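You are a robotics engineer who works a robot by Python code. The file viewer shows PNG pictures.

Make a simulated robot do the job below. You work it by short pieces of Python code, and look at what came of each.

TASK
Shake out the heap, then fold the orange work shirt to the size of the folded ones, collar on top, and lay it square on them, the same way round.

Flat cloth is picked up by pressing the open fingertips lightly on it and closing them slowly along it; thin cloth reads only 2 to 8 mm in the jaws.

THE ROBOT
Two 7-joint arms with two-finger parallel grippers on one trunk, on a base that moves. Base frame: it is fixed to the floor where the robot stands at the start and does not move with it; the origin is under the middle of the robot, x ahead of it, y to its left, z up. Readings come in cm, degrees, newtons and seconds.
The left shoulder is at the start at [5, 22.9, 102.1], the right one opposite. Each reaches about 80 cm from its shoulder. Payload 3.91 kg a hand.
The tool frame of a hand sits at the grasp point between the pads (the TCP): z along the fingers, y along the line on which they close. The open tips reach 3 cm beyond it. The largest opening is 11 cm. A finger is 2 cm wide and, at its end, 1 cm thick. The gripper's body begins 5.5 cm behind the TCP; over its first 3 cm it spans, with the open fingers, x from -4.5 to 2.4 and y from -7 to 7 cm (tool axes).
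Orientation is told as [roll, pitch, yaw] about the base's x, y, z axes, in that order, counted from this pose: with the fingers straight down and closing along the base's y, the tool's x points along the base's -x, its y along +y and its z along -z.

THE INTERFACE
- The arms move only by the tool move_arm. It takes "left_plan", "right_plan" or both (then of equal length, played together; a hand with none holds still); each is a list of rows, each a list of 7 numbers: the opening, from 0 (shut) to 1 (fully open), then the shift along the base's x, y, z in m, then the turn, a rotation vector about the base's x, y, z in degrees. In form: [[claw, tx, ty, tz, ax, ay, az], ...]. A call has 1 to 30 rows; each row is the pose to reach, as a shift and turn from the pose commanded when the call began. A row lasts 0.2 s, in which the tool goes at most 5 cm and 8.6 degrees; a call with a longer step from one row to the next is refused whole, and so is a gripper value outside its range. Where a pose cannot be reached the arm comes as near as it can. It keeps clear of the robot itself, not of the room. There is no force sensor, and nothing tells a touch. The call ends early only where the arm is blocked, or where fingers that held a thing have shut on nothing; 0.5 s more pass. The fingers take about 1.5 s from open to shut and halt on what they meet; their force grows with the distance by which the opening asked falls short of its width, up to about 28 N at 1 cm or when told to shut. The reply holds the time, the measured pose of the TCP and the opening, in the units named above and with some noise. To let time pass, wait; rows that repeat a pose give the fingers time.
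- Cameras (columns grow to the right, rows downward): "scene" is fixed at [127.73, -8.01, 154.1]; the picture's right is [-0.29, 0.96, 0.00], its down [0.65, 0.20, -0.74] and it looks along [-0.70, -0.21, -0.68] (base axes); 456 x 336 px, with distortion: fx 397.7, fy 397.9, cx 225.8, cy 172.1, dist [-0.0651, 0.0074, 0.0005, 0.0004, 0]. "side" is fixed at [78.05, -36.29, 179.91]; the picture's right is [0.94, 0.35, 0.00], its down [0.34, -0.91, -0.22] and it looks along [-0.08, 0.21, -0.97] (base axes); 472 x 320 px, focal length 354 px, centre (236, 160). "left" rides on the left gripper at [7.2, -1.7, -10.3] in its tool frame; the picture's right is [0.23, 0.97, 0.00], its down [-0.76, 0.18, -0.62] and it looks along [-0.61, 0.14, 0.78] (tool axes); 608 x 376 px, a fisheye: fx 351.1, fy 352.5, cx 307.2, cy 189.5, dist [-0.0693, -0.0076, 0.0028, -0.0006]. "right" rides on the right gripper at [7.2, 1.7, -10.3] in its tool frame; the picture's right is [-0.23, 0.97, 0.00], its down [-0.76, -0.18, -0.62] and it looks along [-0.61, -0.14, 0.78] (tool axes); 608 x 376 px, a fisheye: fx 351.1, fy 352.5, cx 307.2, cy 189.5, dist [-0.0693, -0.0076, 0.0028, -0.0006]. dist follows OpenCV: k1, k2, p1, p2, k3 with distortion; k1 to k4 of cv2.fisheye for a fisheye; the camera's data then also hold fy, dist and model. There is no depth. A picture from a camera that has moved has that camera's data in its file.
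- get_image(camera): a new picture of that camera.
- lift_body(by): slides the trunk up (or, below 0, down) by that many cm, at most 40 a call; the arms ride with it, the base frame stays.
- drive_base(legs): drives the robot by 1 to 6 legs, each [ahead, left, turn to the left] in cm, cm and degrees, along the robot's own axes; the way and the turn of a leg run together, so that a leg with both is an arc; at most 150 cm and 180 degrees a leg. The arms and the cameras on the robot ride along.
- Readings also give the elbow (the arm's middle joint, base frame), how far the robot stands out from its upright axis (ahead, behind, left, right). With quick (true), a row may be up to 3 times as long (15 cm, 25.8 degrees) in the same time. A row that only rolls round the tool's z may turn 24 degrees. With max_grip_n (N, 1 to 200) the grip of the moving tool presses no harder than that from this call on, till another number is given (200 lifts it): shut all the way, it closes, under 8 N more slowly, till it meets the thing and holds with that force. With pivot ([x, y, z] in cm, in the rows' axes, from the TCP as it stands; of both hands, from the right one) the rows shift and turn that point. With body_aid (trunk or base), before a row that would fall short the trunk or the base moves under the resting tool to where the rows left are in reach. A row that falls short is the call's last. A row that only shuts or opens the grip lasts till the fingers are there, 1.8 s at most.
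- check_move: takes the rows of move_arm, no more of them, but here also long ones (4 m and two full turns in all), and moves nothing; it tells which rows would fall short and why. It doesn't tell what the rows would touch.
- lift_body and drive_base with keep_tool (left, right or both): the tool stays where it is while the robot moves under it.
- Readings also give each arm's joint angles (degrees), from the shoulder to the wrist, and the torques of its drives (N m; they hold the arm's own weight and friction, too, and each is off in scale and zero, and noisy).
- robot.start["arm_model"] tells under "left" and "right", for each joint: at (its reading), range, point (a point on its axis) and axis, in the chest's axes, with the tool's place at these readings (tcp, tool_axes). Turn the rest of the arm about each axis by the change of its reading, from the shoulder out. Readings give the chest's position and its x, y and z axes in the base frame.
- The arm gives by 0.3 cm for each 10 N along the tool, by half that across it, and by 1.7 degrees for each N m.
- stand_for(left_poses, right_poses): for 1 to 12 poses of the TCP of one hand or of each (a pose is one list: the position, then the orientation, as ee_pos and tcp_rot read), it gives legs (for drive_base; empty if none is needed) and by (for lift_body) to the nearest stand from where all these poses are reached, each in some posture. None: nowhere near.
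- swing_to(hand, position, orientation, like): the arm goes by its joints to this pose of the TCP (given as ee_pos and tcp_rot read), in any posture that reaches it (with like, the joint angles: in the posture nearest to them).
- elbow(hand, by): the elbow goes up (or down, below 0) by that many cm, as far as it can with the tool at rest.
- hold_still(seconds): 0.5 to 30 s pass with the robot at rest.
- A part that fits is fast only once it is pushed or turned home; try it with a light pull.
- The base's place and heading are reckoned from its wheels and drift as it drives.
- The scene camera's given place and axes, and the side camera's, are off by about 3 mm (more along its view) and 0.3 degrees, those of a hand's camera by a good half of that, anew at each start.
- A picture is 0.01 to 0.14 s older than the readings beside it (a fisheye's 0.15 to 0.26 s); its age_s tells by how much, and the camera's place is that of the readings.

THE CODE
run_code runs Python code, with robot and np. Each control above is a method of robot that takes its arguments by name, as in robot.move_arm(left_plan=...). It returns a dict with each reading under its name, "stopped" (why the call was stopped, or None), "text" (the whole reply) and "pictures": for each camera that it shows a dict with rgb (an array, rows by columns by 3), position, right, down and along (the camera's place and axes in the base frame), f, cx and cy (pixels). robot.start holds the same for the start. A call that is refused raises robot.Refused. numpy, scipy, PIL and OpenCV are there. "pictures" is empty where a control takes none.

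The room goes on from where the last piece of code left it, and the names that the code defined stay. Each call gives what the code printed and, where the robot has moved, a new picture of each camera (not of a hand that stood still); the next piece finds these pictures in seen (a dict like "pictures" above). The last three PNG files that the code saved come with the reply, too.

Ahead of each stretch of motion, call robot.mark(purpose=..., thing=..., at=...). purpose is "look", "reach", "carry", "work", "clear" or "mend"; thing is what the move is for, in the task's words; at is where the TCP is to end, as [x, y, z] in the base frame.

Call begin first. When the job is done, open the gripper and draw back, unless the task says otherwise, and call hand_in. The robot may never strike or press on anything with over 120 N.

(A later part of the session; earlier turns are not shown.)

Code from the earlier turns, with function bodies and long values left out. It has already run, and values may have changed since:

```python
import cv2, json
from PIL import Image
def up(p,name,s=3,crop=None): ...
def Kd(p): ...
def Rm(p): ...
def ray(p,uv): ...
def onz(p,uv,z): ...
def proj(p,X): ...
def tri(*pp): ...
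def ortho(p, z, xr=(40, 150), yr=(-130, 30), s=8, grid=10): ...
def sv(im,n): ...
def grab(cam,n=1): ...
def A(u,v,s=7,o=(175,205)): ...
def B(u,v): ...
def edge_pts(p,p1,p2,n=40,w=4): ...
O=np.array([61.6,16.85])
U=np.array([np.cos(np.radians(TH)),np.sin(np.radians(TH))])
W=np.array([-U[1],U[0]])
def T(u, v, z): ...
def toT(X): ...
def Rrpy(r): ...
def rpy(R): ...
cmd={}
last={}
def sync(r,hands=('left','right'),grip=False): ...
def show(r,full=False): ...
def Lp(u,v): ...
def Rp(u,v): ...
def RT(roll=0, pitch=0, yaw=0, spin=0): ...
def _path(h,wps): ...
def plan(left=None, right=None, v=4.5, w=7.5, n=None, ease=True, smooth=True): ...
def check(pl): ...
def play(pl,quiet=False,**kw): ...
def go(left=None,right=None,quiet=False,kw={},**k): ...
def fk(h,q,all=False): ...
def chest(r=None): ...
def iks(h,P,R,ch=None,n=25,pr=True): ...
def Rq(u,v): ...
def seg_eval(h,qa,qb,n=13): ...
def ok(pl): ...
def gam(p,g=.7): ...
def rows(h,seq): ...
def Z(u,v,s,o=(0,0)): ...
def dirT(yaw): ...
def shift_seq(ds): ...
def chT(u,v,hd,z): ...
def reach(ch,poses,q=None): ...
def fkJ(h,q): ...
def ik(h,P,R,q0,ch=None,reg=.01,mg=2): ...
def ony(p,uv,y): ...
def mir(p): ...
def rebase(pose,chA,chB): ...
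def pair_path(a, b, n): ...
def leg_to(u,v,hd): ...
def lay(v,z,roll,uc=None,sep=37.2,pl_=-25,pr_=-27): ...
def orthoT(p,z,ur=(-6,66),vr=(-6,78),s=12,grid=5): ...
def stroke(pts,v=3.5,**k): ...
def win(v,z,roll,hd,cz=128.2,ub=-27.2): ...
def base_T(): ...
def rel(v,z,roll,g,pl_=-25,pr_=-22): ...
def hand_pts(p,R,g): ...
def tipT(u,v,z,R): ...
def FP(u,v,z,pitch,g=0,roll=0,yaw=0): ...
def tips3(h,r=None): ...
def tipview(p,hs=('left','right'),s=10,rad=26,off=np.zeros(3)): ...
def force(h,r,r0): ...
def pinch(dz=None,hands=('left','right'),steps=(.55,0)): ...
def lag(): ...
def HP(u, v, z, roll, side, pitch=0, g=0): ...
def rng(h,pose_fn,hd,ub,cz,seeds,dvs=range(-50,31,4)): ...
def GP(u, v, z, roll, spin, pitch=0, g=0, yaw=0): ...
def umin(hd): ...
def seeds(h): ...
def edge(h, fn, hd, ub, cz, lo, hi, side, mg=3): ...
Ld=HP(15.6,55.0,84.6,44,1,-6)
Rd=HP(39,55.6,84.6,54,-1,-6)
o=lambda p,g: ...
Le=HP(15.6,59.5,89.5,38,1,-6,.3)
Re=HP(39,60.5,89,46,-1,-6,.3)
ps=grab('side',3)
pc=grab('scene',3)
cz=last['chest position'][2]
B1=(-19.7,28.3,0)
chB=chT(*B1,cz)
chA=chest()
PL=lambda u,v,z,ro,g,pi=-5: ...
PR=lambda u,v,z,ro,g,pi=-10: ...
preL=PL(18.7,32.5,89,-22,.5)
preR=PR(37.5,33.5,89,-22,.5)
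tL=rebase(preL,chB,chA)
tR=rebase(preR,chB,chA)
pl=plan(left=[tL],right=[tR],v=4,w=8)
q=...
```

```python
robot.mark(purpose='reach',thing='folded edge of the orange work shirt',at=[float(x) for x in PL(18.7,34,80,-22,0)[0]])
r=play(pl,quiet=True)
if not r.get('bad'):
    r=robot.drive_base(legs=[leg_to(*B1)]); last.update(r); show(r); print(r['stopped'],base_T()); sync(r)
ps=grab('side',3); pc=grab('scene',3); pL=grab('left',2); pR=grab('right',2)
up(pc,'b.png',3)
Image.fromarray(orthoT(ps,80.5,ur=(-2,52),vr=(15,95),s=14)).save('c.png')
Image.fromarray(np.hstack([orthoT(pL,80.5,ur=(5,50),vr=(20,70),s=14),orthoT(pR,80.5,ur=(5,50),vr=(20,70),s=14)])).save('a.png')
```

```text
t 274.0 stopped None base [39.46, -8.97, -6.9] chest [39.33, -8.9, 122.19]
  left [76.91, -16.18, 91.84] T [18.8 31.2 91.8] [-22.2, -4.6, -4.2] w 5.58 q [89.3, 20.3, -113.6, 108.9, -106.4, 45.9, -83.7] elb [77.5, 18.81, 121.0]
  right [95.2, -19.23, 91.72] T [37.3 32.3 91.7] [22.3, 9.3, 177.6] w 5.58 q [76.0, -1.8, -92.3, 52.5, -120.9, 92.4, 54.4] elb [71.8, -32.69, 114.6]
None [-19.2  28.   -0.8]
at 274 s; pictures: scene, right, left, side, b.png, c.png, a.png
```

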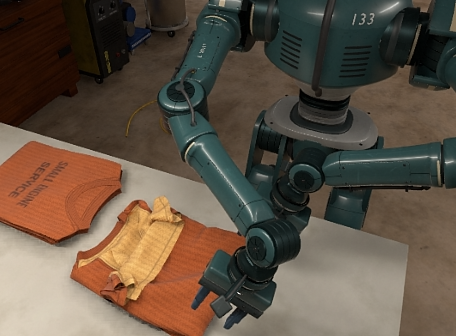

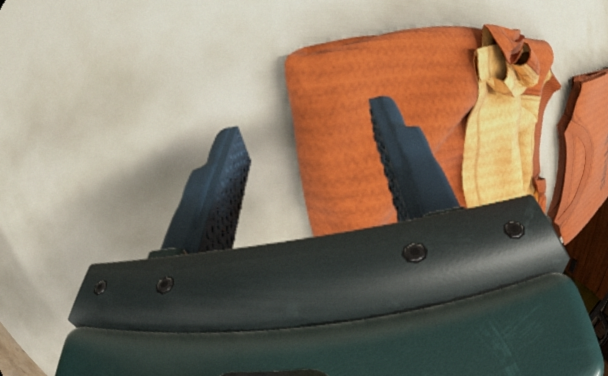

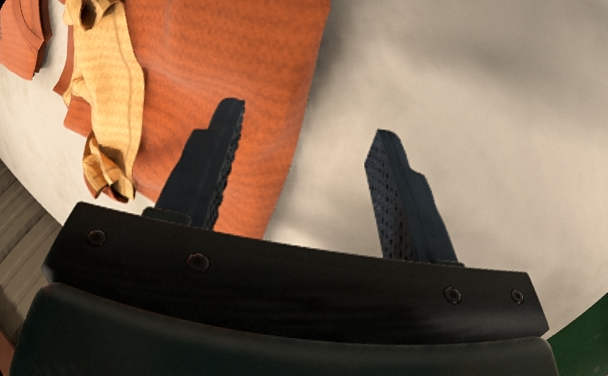

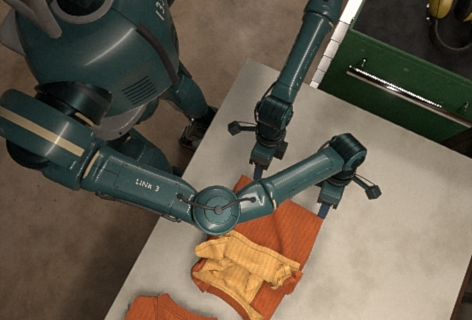

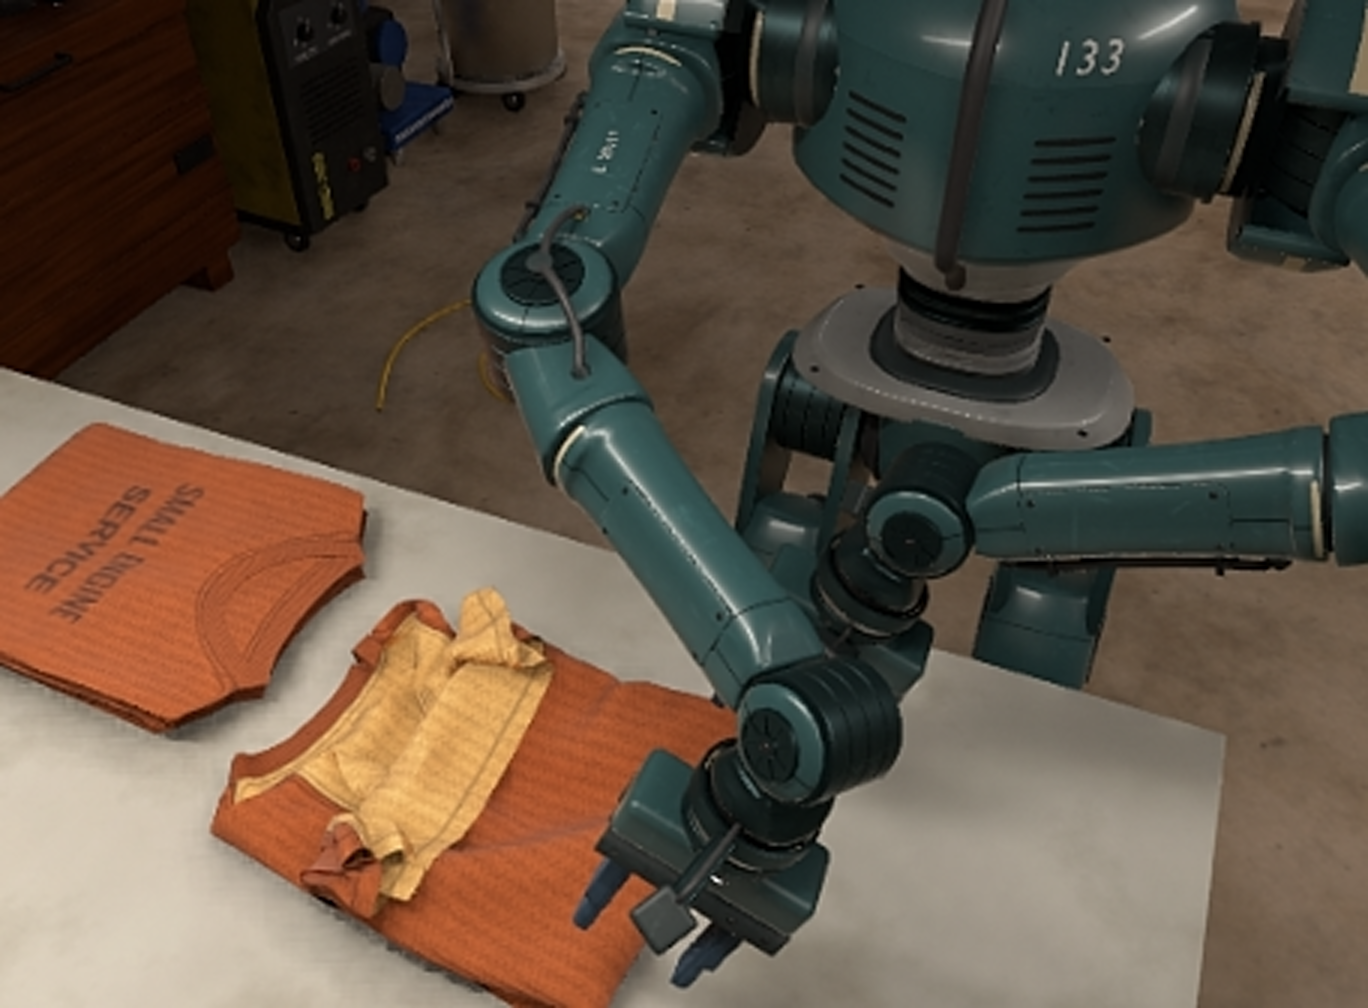

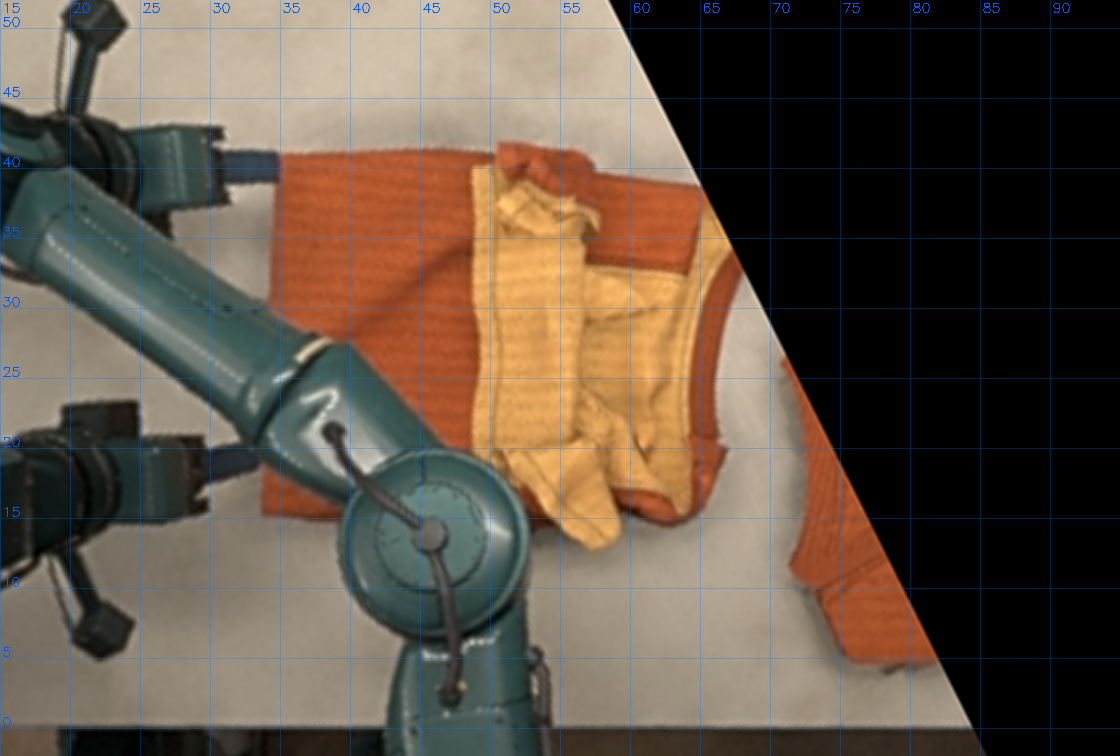

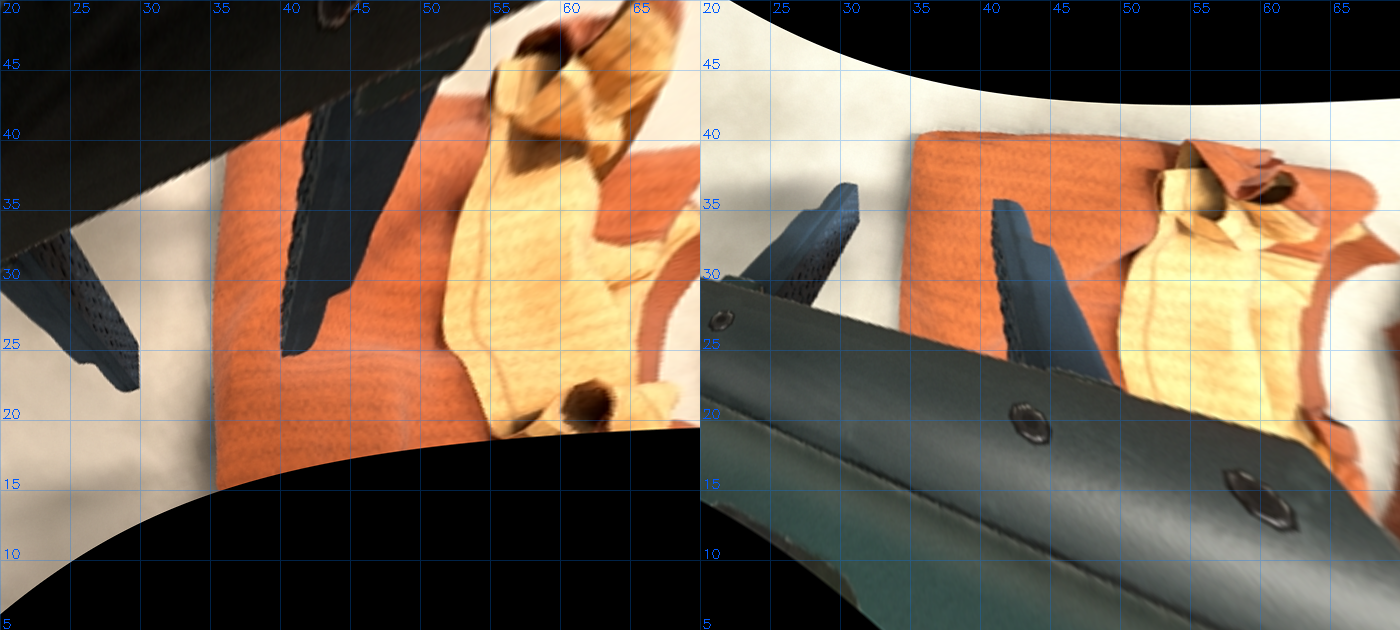

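```python
def IP(P,u,vin,gap,th,pi,dz=0,g=None):
    zin=79.65+dz+abs(np.sin(np.radians(pi)))+(gap+1)*np.sin(np.radians(th))
    return P(u,vin-gap/2*np.cos(np.radians(th)),zin-gap/2*np.sin(np.radians(th)),-th,gap/11 if g is None else g,pi)
r0=dict(last)
gL=IP(PL,18.5,37.9,4.6,17,-5,.1);gR=IP(PR,37.2,37.9,4.6,17,-8,.1)
mL=IP(PL,18.5,37.6,4.8,18,-5,3);mR=IP(PR,37.2,37.6,4.8,18,-8,3)
pl=plan(left=[mL,gL],right=[mR,gR],v=2.2,w=6)
if ok(pl): r=play(pl)
lag()
```

```text
6 rows: every row is in reach
t 275.5 stopped None base [39.46, -8.95, -6.9] chest [39.28, -8.85, 122.2]
  left [75.89, -19.75, 83.8] T [18.1 34.9 83.8] [-17.1, -5.0, -4.8] w 4.75 q [80.2, 8.1, -117.4, 95.4, -112.4, 46.3, -80.9] elb [77.42, 12.38, 115.99]
  right [94.41, -21.66, 83.75] T [36.7 34.8 83.8] [17.5, 7.5, 176.4] w 4.78 q [68.5, 1.2, -93.3, 48.9, -121.6, 82.0, 52.3] elb [70.4, -34.21, 110.7]
left lag 0.14 F [ 0.  -1.3  2. ]
right lag 0.06 F [-0.7 -1.3  1.3]
at 276 s; pictures: scene, right, left, side
```

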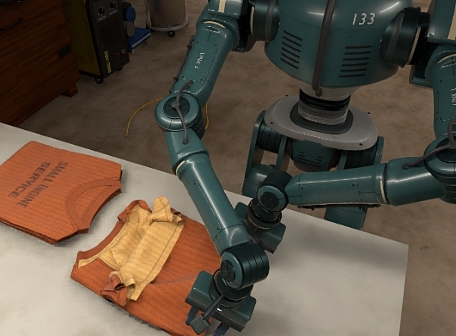

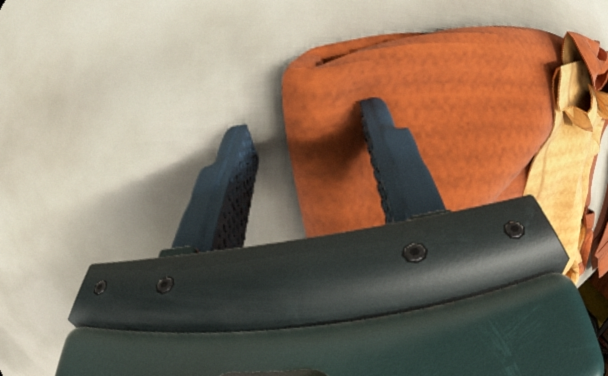

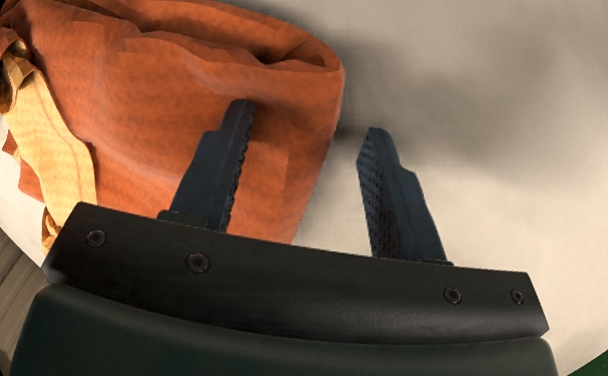

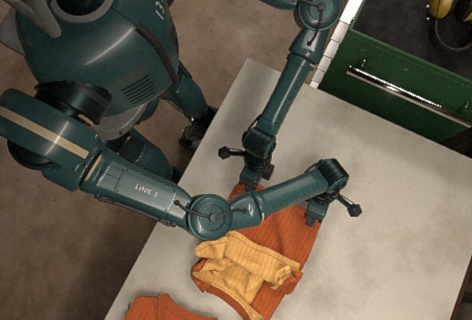

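```python
robot.mark(purpose='reach',thing='folded edge of the orange work shirt',at=[float(x) for x in IP(PL,18.5,37.9,1.1,26,-5)[0]])
sch=[(4.2,17),(3.4,19),(2.6,21),(1.8,23.5),(1.1,26)]
pl={'left':[IP(PL,18.5,37.9,g,t,-5,0) for g,t in sch]+[IP(PL,18.5,37.9,1.1,26,-5,0,0)],
    'right':[IP(PR,37.2,37.9,g,t,-8,-.25) for g,t in sch]+[IP(PR,37.2,37.9,1.1,26,-8,-.25,0)]}
if ok(pl): r=play(pl)
lag()
pL=grab('left',2); pR=grab('right',2)
up(pL,'a.png',2);up(pR,'b.png',2)
```

```text
6 rows: every row is in reach
t 278.2 stopped None base [39.46, -8.95, -6.9] chest [39.21, -8.82, 122.2]
  left [75.79, -20.97, 83.52] T [18.2 36.1 83.5] [-26.6, -4.7, -4.0] w 0.88 q [76.6, 11.5, -116.0, 95.7, -117.5, 37.8, -80.6] elb [77.0, 14.21, 114.21]
  right [94.37, -22.99, 83.4] T [36.8 36.1 83.4] [26.8, 7.5, 177.3] w 0.78 q [68.4, -3.4, -97.3, 42.0, -124.4, 85.6, 51.6] elb [70.5, -31.69, 110.6]
left lag 0.42 F [ 2.  -1.3  6.8]
right lag 0.51 F [ 1.1 -0.7  8.9]
at 278 s; pictures: scene, right, left, side, a.png, b.png
```

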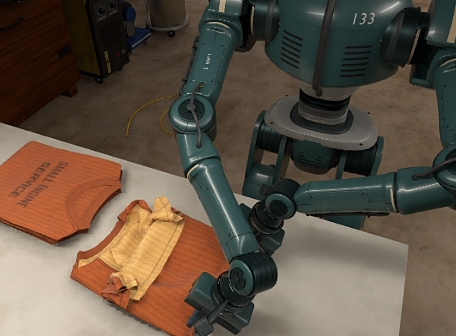

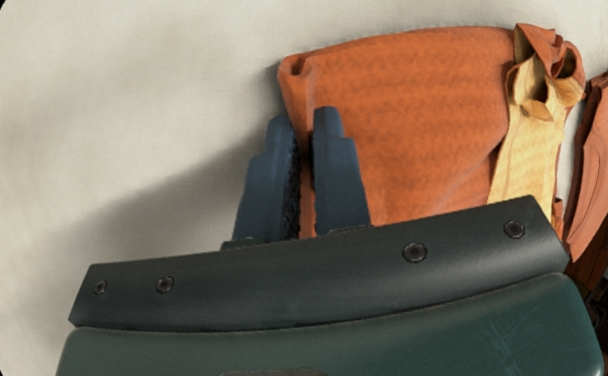

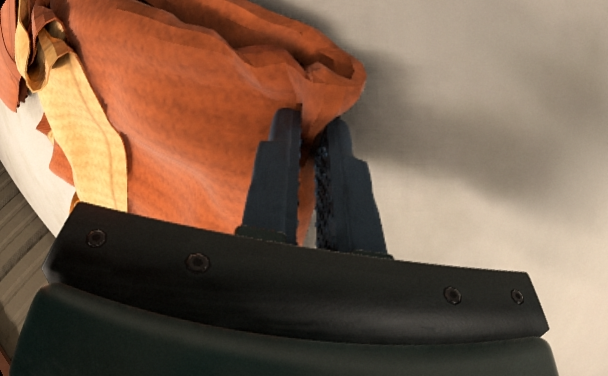

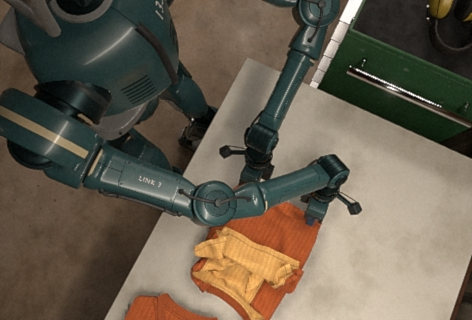

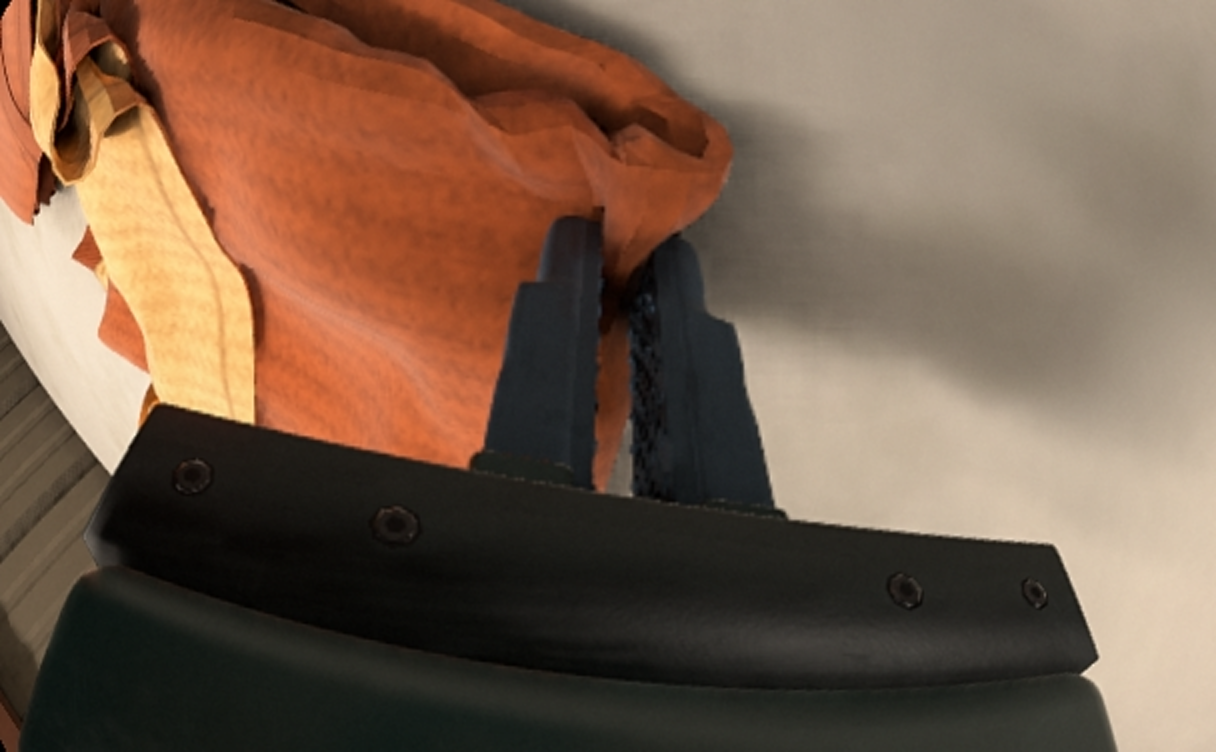

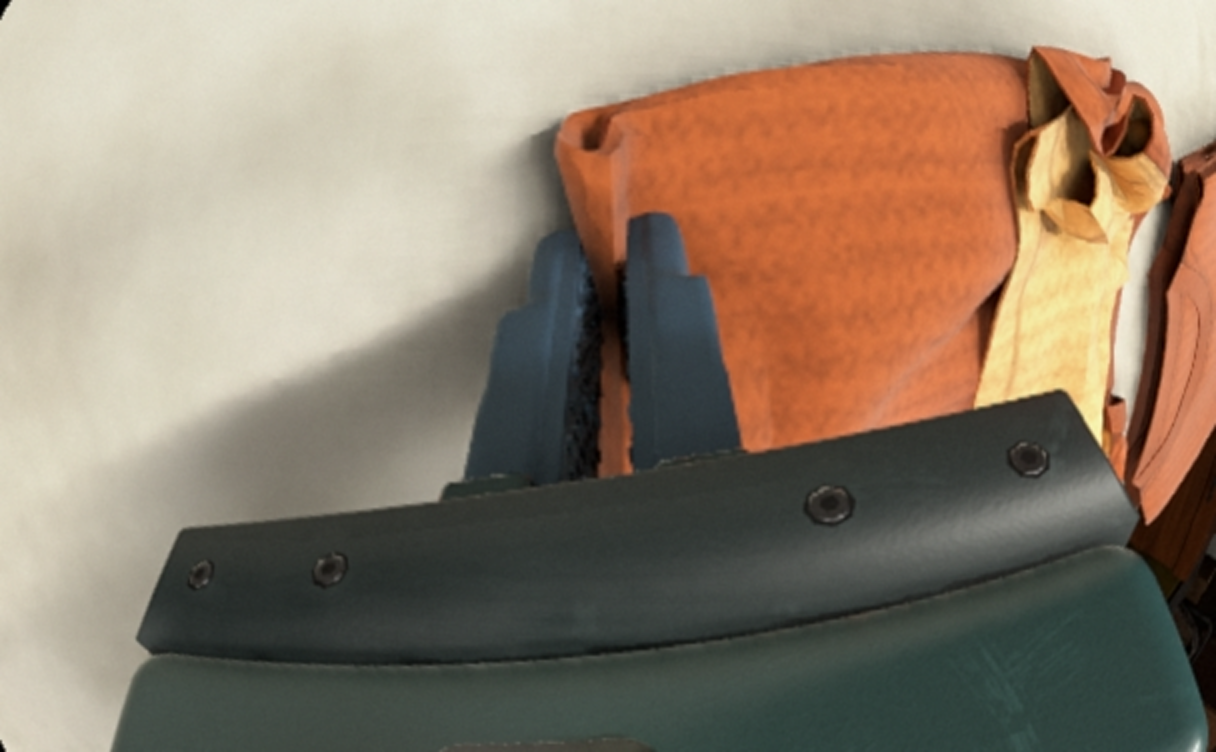

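```python
wl=[PL(18.5,37.6,87,-18,0),PL(18.3,37,98,4,0,-8),PL(15.5,34.8,108,22,0,-11),PL(10.2,32.5,114.5,35,0,-13)]
wr=[PR(37.2,37.6,87,-18,0,-8),PR(37.0,37,98,4,0,-8),PR(34.2,34.8,108,22,0,-8),PR(28.9,32.5,114.5,35,0,-8)]
pl=plan(left=wl,right=wr,v=2.6,w=6)
q=reach(chest(),list(zip(wl,wr)))
for vb in(45,60): q=reach(chT(-19.5,vb,0,cz),[(wl[-1],wr[-1])],q)
if ok(pl):
    robot.mark(purpose='carry',thing='folded orange work shirt',at=[float(x) for x in PL(10,102,85,45,0)[0]])
    r=play(pl)
    pc=grab('scene',3);up(pc,'b.png',3)
```

```text
l [18. 37. 90.] e0.0 q[86, 8, -112, 99, -106, 51, -81] el[ 17.   3. 119.] | r [37. 37. 90.] e0.0 q[74, 7, -91, 60, -119, 89, 54] el[ 15.  53. 114.] | 
l [ 18.  37. 101.] e0.0 q[101, -4, -105, 94, -87, 79, -83] el[ 16.  10. 128.] | r [ 37.  37. 101.] e0.0 q[79, 22, -76, 77, -107, 88, 52] el[ 14.  61. 117.] | 
l [ 15.  36. 111.] e0.0 q[113, -11, -99, 90, -75, 100, -84] el[ 13.  13. 134.] | r [ 34.  36. 111.] e0.0 q[80, 29, -64, 87, -94, 88, 56] el[ 13.  65. 118.] | 
l [ 10.  34. 117.] e0.0 q[123, -16, -95, 92, -64, 113, -82] el[ 10.  16. 138.] | r [ 28.  34. 117.] e0.0 q[79, 34, -56, 100, -86, 84, 65] el[ 11.  67. 118.] | 
l [ 10.  34. 117.] e0.0 q[124, 15, -96, 125, -65, 111, -80] el[ 11.  16. 139.] | r [ 28.  34. 117.] e0.0 q[85, 9, -64, 86, -96, 79, 77] el[ 16.  71. 120.] | 
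l [ 10.  34. 117.] e0.2 q[132, 48, -106, 142, -75, 113, -99] el[  2.  15. 137.] | r [ 28.  34. 117.] e0.0 q[91, -19, -67, 54, -99, 73, 73] el[ 14.  71. 123.] | 
16 rows: every row is in reach
t 281.9 stopped None base [39.46, -8.95, -6.9] chest [39.33, -8.86, 122.16]
  left [67.41, -18.13, 116.87] T [  9.5  34.2 116.9] [35.6, -10.6, -13.7] w 0.68 q [131.8, -17.0, -100.5, 92.0, -56.9, 105.5, -86.0] elb [67.39, -0.09, 141.29]
  right [86.24, -20.15, 116.99] T [ 28.5  34.1 117. ] [-35.1, 6.6, 169.3] w 0.68 q [79.4, 34.5, -56.6, 100.4, -86.0, 83.6, 65.9] elb [65.81, -51.32, 118.41]
at 282 s; pictures: scene, right, left, side, b.png
```

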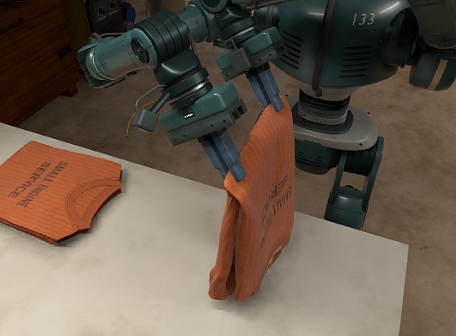

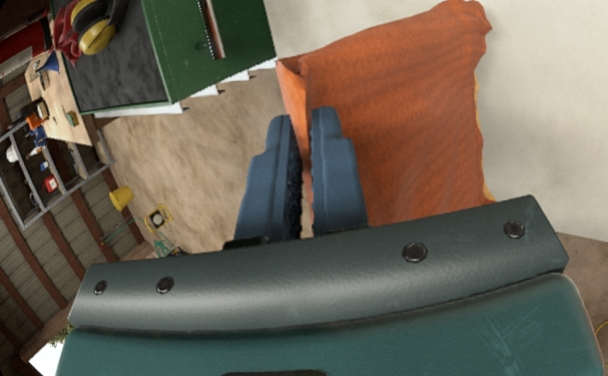

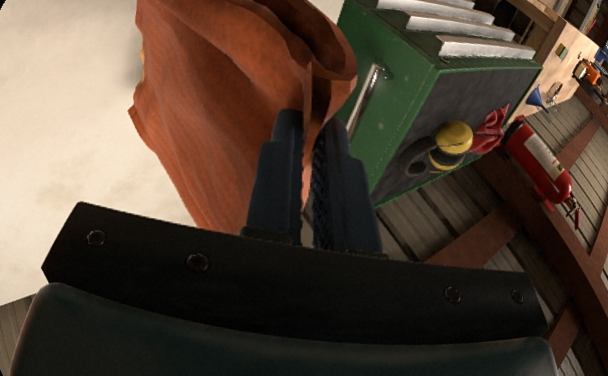

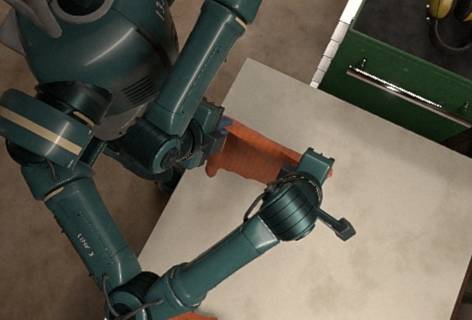

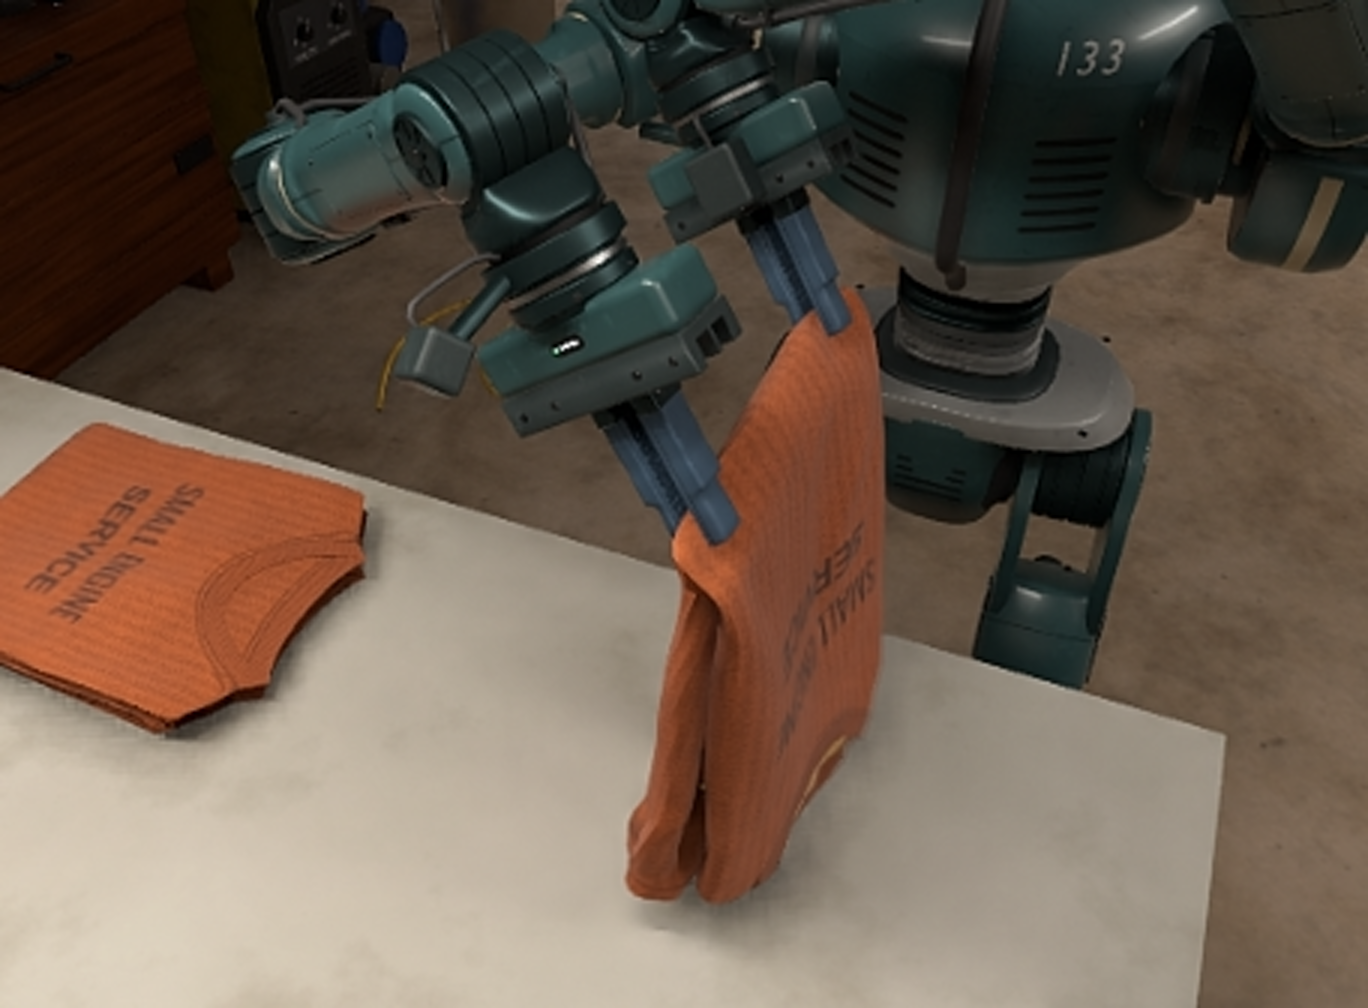

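```python
pc=grab('scene',6);ps=grab('side',4);pL=grab('left',3);pR=grab('right',3)
up(pc,'a.png',8,(190,170,320,320))
def orthoV(p,v,ur=(0,40),zr=(76,120),s=16):
    us=np.arange(ur[0],ur[1],1/s);zs=np.arange(zr[1],zr[0],-1/s);Uu,Zz=np.meshgrid(us,zs)
    P=np.c_[O[None]+Uu.reshape(-1,1)*U-v*W[None],Zz.ravel()];uv=proj(p,P).astype(np.float32)
    im=cv2.remap(np.ascontiguousarray(p['rgb']),uv[:,0].reshape(Uu.shape),uv[:,1].reshape(Uu.shape),cv2.INTER_CUBIC);ov=im.copy()
    for u in range(0,ur[1],5): cv2.line(ov,(int((u-ur[0])*s),0),(int((u-ur[0])*s),im.shape[0]),(0,120,255),1)
    for z in range(80,zr[1],5): cv2.line(ov,(0,int((zr[1]-z)*s)),(im.shape[1],int((zr[1]-z)*s)),(0,120,255),1)
    im=cv2.addWeighted(im,.7,ov,.3,0)
    for u in range(0,ur[1],5): cv2.putText(im,str(u),(int((u-ur[0])*s)+2,12),0,.45,(0,90,255),1)
    for z in range(80,zr[1],5): cv2.putText(im,str(z),(2,int((zr[1]-z)*s)-2),0,.45,(0,90,255),1)
    return im
Image.fromarray(np.hstack([orthoV(pc,31),orthoV(ps,34)])).save('b.png')
Image.fromarray(orthoT(pc,83.3,ur=(-2,42),vr=(60,115),s=20)).save('c.png')
```

```text
at 283 s; pictures: a.png, b.png, c.png
```

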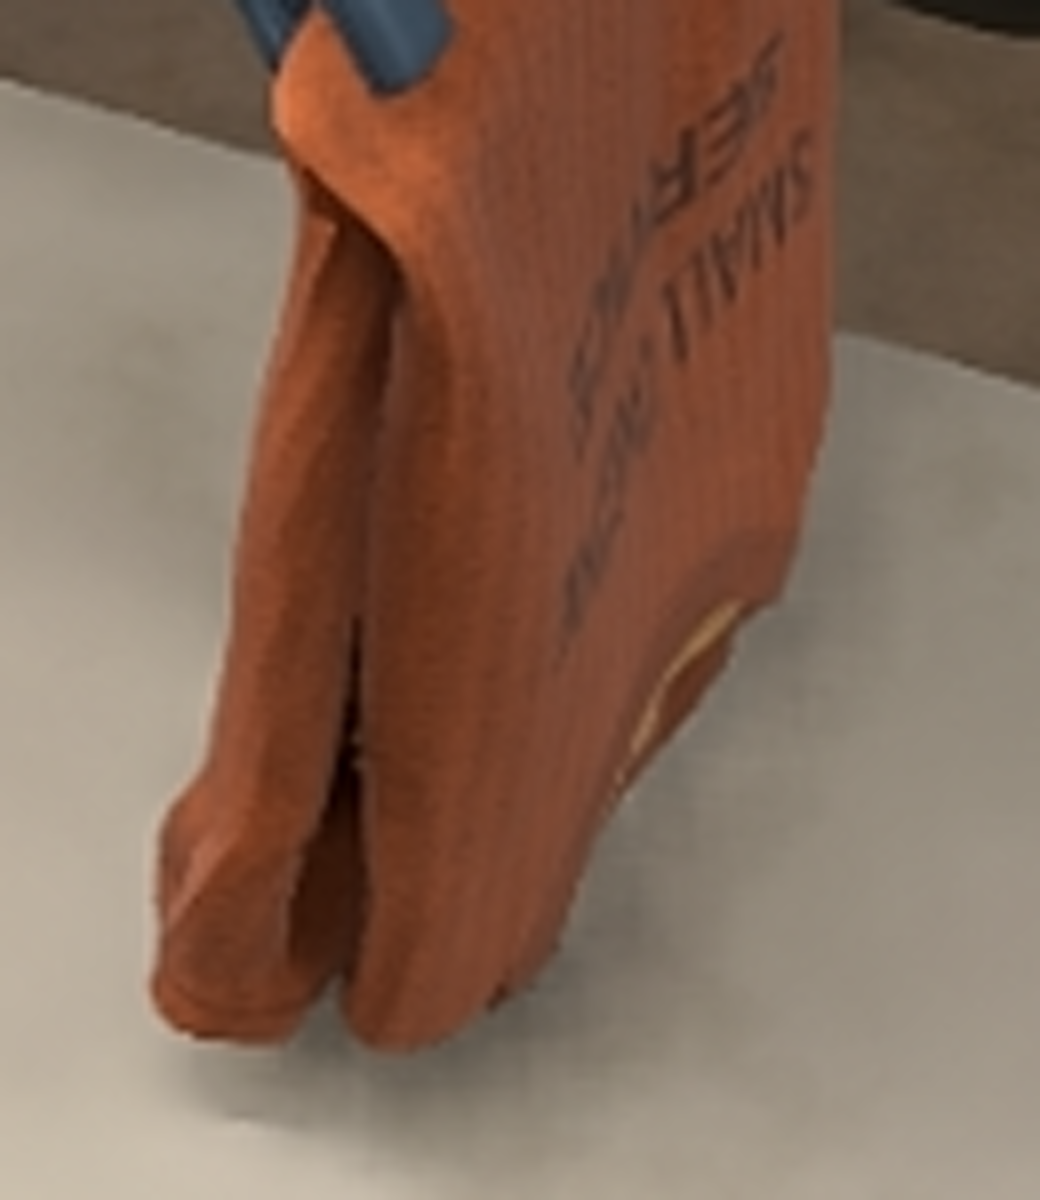

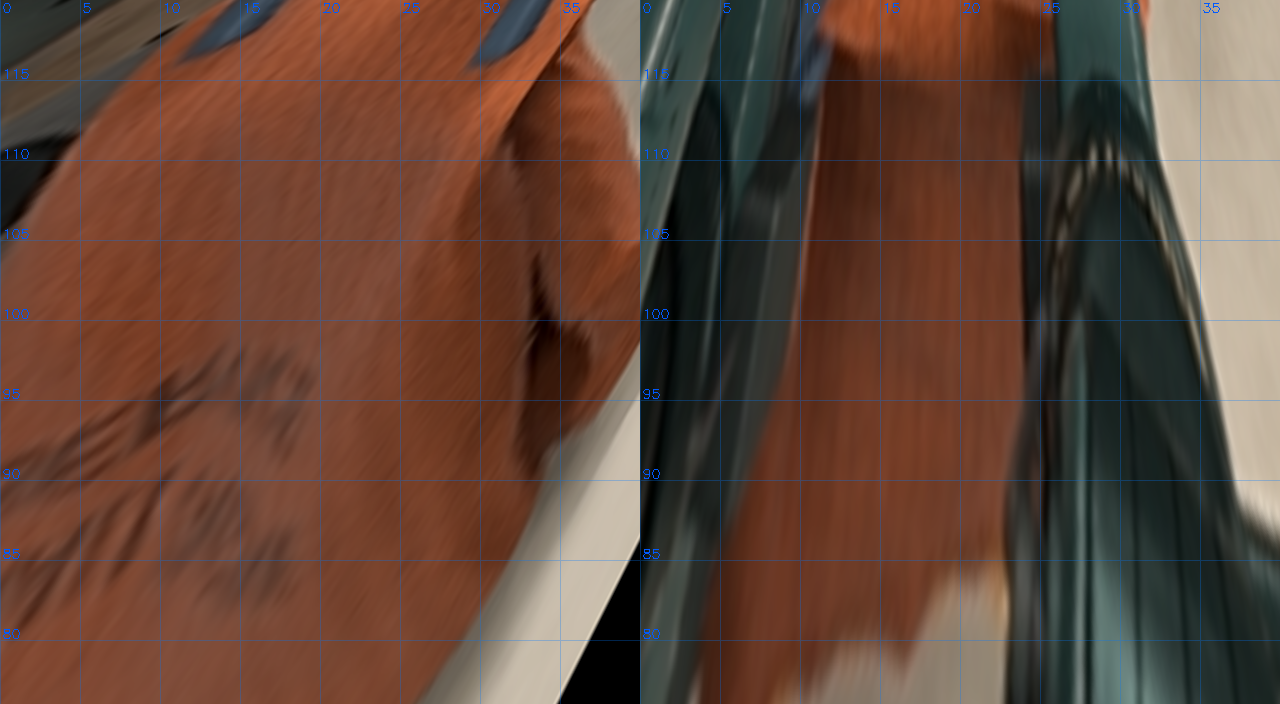

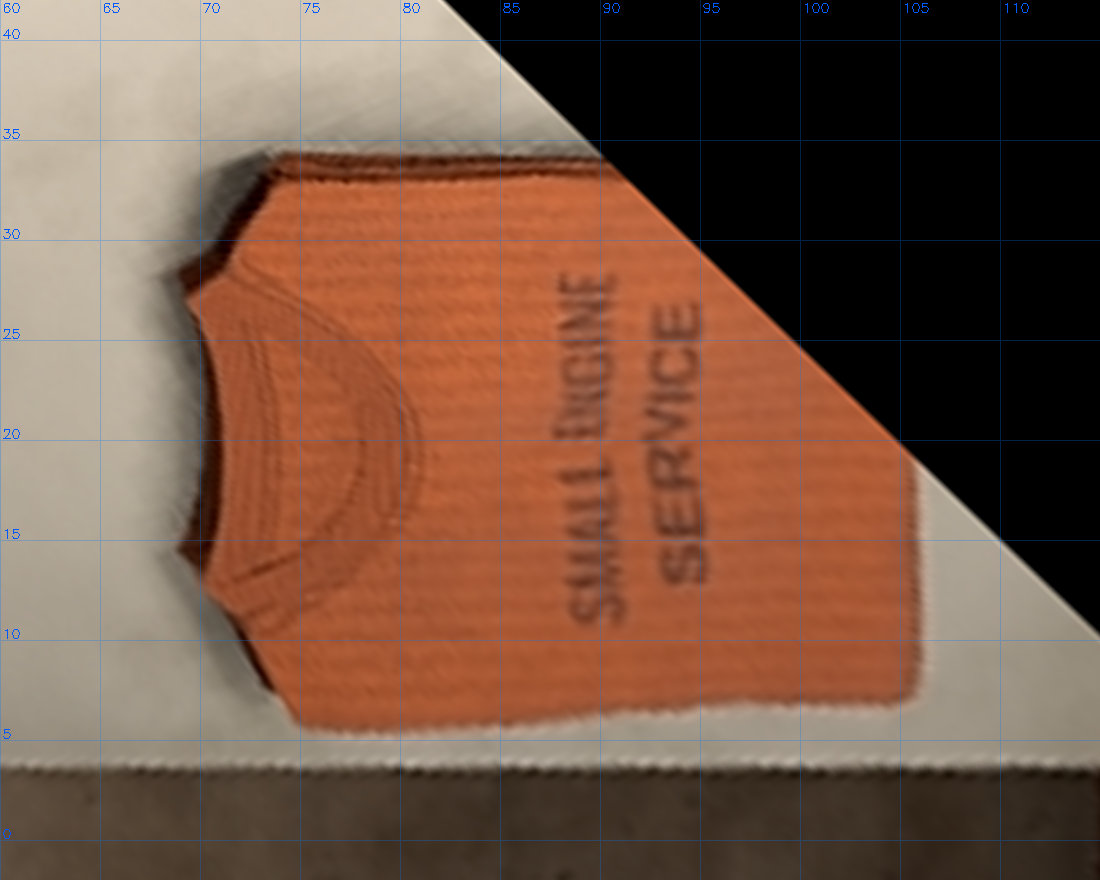

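```python
def onu(p,uv,u):
    v=ray(p,uv)[0];o=np.array(p['position']);t=(u-(o[:2]-O)@U)/(v[:2]@U);return toT(o+t*v).round(1)
for n,uv,us in(('far shoulder',(240,301.3),(29.5,31,32)),('far hem',(220,300),(30,31.5,33)),('far collar tip',(252,296),(25.5,27)),('near collar tip',(287.5,245),(10,11.5,13)),('near sh',(293.5,222),(6,7.5)),('far top',(224.5,183),(31.5,32.5))):
    print(n,[onu(pc,uv,u).tolist() for u in us])
up(pR,'a.png',3,(260,0,560,230));up(pL,'b.png',3,(90,0,390,230));up(ps,'c.png',7,(190,105,350,200))
```

```text
far shoulder [[29.5, 31.0, 81.0], [31.0, 30.4, 83.8], [32.0, 30.1, 85.7]]
far hem [[30.0, 35.2, 79.4], [31.5, 34.5, 82.3], [33.0, 33.8, 85.2]]
far collar tip [[25.5, 29.7, 77.5], [27.0, 29.3, 80.2]]
near collar tip [[10.0, 26.5, 78.1], [11.5, 26.3, 80.0], [13.0, 26.0, 82.0]]
near sh [[6.0, 26.6, 82.0], [7.5, 26.4, 83.7]]
far top [[31.5, 33.4, 115.1], [32.5, 33.0, 116.2]]
at 283 s; pictures: a.png, b.png, c.png
```

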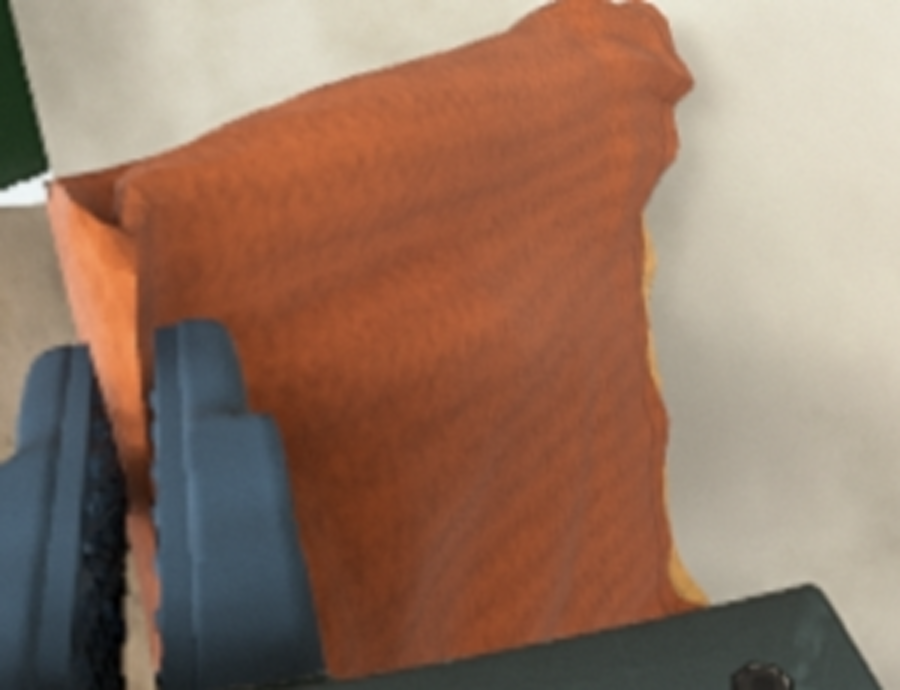

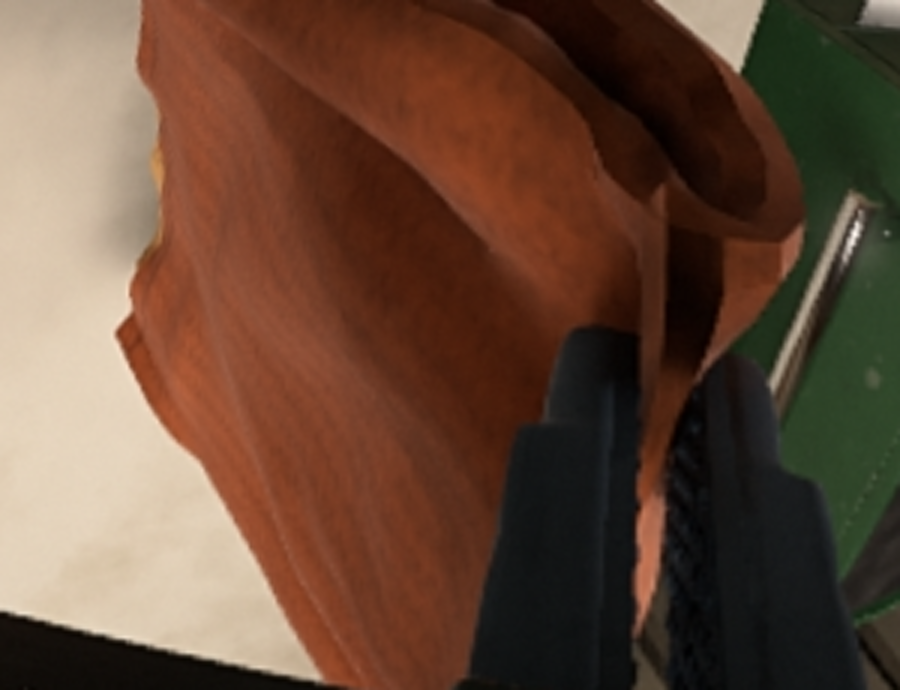

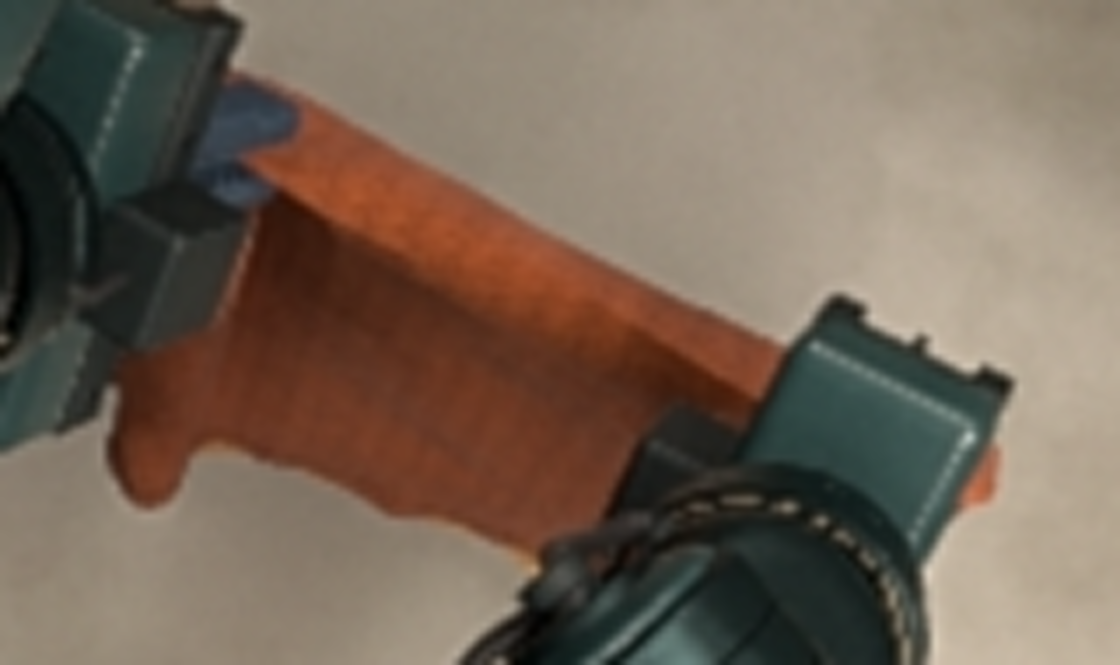

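```python
def tT(*a):
    X,e=tri(*a);return toT(X).round(1).tolist(),e
print('far hem corner',tT((pR,(490.7,27.3)),(pc,(209.4,293.8))))
print('near hem corner',tT((ps,(211.4,177.1)),(pL,(129,111.7))))
print('yellow',tT((pR,(478.3,88.3)),(pL,(140.7,53.3))),tT((pR,(478.3,88.3)),(ps,(265.7,185))))
print('notch',tT((pR,(482.3,141)),(ps,(246,178.3))))
def edgeT(p,uv,zs=(80,82,84,86)): return [toT(onz(p,uv,z)[0]).round(1)[:2].tolist() for z in zs]
for n,p,uv in(('R',pR,(474,70)),('R',pR,(477,100)),('R',pR,(482,141)),('R',pR,(483,170)),('R',pR,(484,198)),('L',pL,(143,45)),('L',pL,(143,75)),('S',ps,(222,168.5)),('S',ps,(234,172)),('S',ps,(246,178.3)),('S',ps,(262,183))): print(n,edgeT(p,uv))
print(toT(pR['position']),toT(pL['position']),toT(ps['position']))
```

```text
far hem corner ([29.7, 36.8, 81.0], [0.85, 0.85])
near hem corner ([11.9, 40.6, 108.2], [1.27, 1.27])
yellow ([22.1, 34.9, 85.2], [0.49, 0.49]) ([22.6, 34.7, 87.0], [0.03, 0.03])
notch ([17.3, 35.6, 89.6], [0.18, 0.18])
R [[23.0, 33.0], [23.5, 33.4], [24.0, 33.8], [24.5, 34.2]]
R [[18.8, 33.1], [19.5, 33.5], [20.2, 33.9], [20.8, 34.3]]
R [[12.7, 33.6], [13.7, 34.0], [14.6, 34.4], [15.6, 34.7]]
R [[8.1, 33.8], [9.2, 34.2], [10.4, 34.6], [11.5, 34.9]]
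R [[3.2, 34.2], [4.6, 34.6], [5.9, 34.9], [7.3, 35.2]]
L [[23.7, 34.3], [22.6, 34.5], [21.5, 34.8], [20.4, 35.1]]
L [[28.8, 34.5], [27.5, 34.8], [26.1, 35.1], [24.8, 35.3]]
S [[9.3, 34.7], [9.6, 35.0], [9.9, 35.4], [10.1, 35.7]]
S [[12.9, 34.1], [13.1, 34.4], [13.3, 34.8], [13.4, 35.1]]
S [[16.8, 34.2], [16.9, 34.5], [17.0, 34.9], [17.1, 35.2]]
S [[21.5, 33.4], [21.5, 33.7], [21.5, 34.1], [21.5, 34.4]]
[ 34.19966139  41.93748754 125.32      ] [  0.23916384  40.3968687  122.86      ] [ 22.04830892  51.07185305 179.91      ]
at 283 s; pictures: none, as the robot has not moved
```

```python
for uv in((75,92),(58,97),(3,122),(99,82),(125,70)): print(uv,toT(onz(pc,uv,0)[0]).round())
print(last['stands out'])
La=tuple(cmd['left']);Ra=tuple(cmd['right'])
q=None
for vb in(43,58.5): q=reach(chT(-20,vb,0,cz),[(La,Ra)],q)
uL,uR=10.3,29.0
q=reach(chT(-20,102.5,0,cz),[(PL(uL,v,z,ro,0,pi),PR(uR,v,z,ro,0,-8)) for v,z,ro,pi in((76.5,111.5,42,-12),(81,108.5,44,-11),(88,102.3,45,-9),(96,93.3,45,-7),(103,85,45,-5))],q)
```

```text
(75, 92) [-123.  221.    0.]
(58, 97) [-113.  228.    0.]
(3, 122) [-73. 242.   0.]
(99, 82) [-142.  213.    0.]
(125, 70) [-166.  205.    0.]
[57.0, 30.0, 30.0, 46.0]
l [ 10.  34. 117.] e0.0 q[134, 9, -104, 121, -61, 102, -85] el[  8.  17. 143.] | r [ 28.  34. 117.] e0.0 q[84, 12, -64, 87, -95, 79, 75] el[ 16.  70. 120.] | 
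l [ 10.  34. 117.] e0.0 q[139, 43, -113, 141, -73, 106, -98] el[  1.  16. 140.] | r [ 28.  34. 117.] e0.0 q[90, -16, -68, 56, -99, 73, 73] el[ 14.  71. 123.] | 
l [ 10.  78. 114.] e0.0 q[133, 35, -118, 141, -77, 106, -92] el[  5.  63. 140.] | r [ 29.  78. 114.] e0.0 q[83, -11, -68, 65, -102, 65, 74] el[ 15. 118. 119.] | 
l [ 10.  83. 111.] e0.0 q[127, 21, -117, 136, -75, 104, -83] el[  9.  70. 139.] | r [ 29.  83. 111.] e0.0 q[77, -1, -69, 77, -103, 63, 75] el[ 15. 123. 116.] | 
l [ 10.  90. 104.] e0.0 q[115, 4, -118, 123, -75, 101, -75] el[ 14.  79. 135.] | r [ 29.  90. 104.] e0.0 q[69, 12, -70, 88, -104, 58, 71] el[ 14. 130. 112.] | 
l [10. 98. 95.] e0.0 q[101, -13, -123, 102, -78, 98, -74] el[ 15.  88. 127.] | r [29. 98. 95.] e0.0 q[58, 25, -71, 92, -102, 51, 59] el[ 10. 137. 107.] | 
l [ 10. 105.  87.] e0.0 q[77, -21, -121, 77, -93, 107, -80] el[ 12.  92. 115.] | r [ 29. 105.  87.] e0.0 q[49, 32, -70, 87, -96, 45, 41] el[  6. 140. 105.] |
at 283 s; pictures: none, as the robot has not moved
```

```python
r=robot.drive_base(legs=[leg_to(-20.3,58,0)],keep_tool='both'); last.update(r); show(r); print(r['stopped'],base_T()); sync(r)
for h in('left','right'): print(h,toT(cmd[h][0]+3*cmd[h][1][:,2]).round(1))
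if not r['stopped']:
    pl=plan(left=[PL(10.3,32.5,111.6,42,0,-12)],right=[PR(29.0,32.5,111.6,42,0,-8)],v=2,w=4)
    if ok(pl): r=play(pl)
pc=grab('scene',3);up(pc,'b.png',3)
```

```text
t 289.4 stopped None base [34.97, -37.88, -6.3] chest [35.15, -38.16, 122.18]
  left [67.52, -17.89, 116.86] T [  9.6  33.9 116.9] [35.6, -10.7, -13.7] w 0.68 q [137.5, 41.1, -111.8, 139.4, -73.4, 106.5, -97.7] elb [61.71, 1.12, 139.8]
  right [86.34, -20.08, 116.92] T [ 28.6  34.1 116.9] [-35.4, 6.5, 169.1] w 0.68 q [90.3, -14.3, -67.8, 57.5, -98.2, 73.0, 72.5] elb [68.1, -55.3, 123.09]
None [-20.6  57.3  -0.1]
left [ 10.3  32.2 114.5]
right [ 29.   32.4 114.5]
3 rows: every row is in reach
t 290.7 stopped None base [34.97, -37.88, -6.3] chest [35.15, -38.12, 122.21]
  left [67.56, -18.41, 113.83] T [  9.7  34.4 113.8] [42.6, -8.8, -14.4] w 0.65 q [138.8, 29.6, -122.3, 139.2, -74.7, 100.4, -92.9] elb [63.1, -4.22, 142.4]
  right [86.29, -20.48, 113.83] T [ 28.5  34.5 113.8] [-42.3, 5.9, 168.3] w 0.68 q [83.2, -9.1, -68.5, 65.9, -101.0, 65.1, 74.1] elb [68.4, -57.99, 119.3]
at 291 s; pictures: scene, right, left, side, b.png
```

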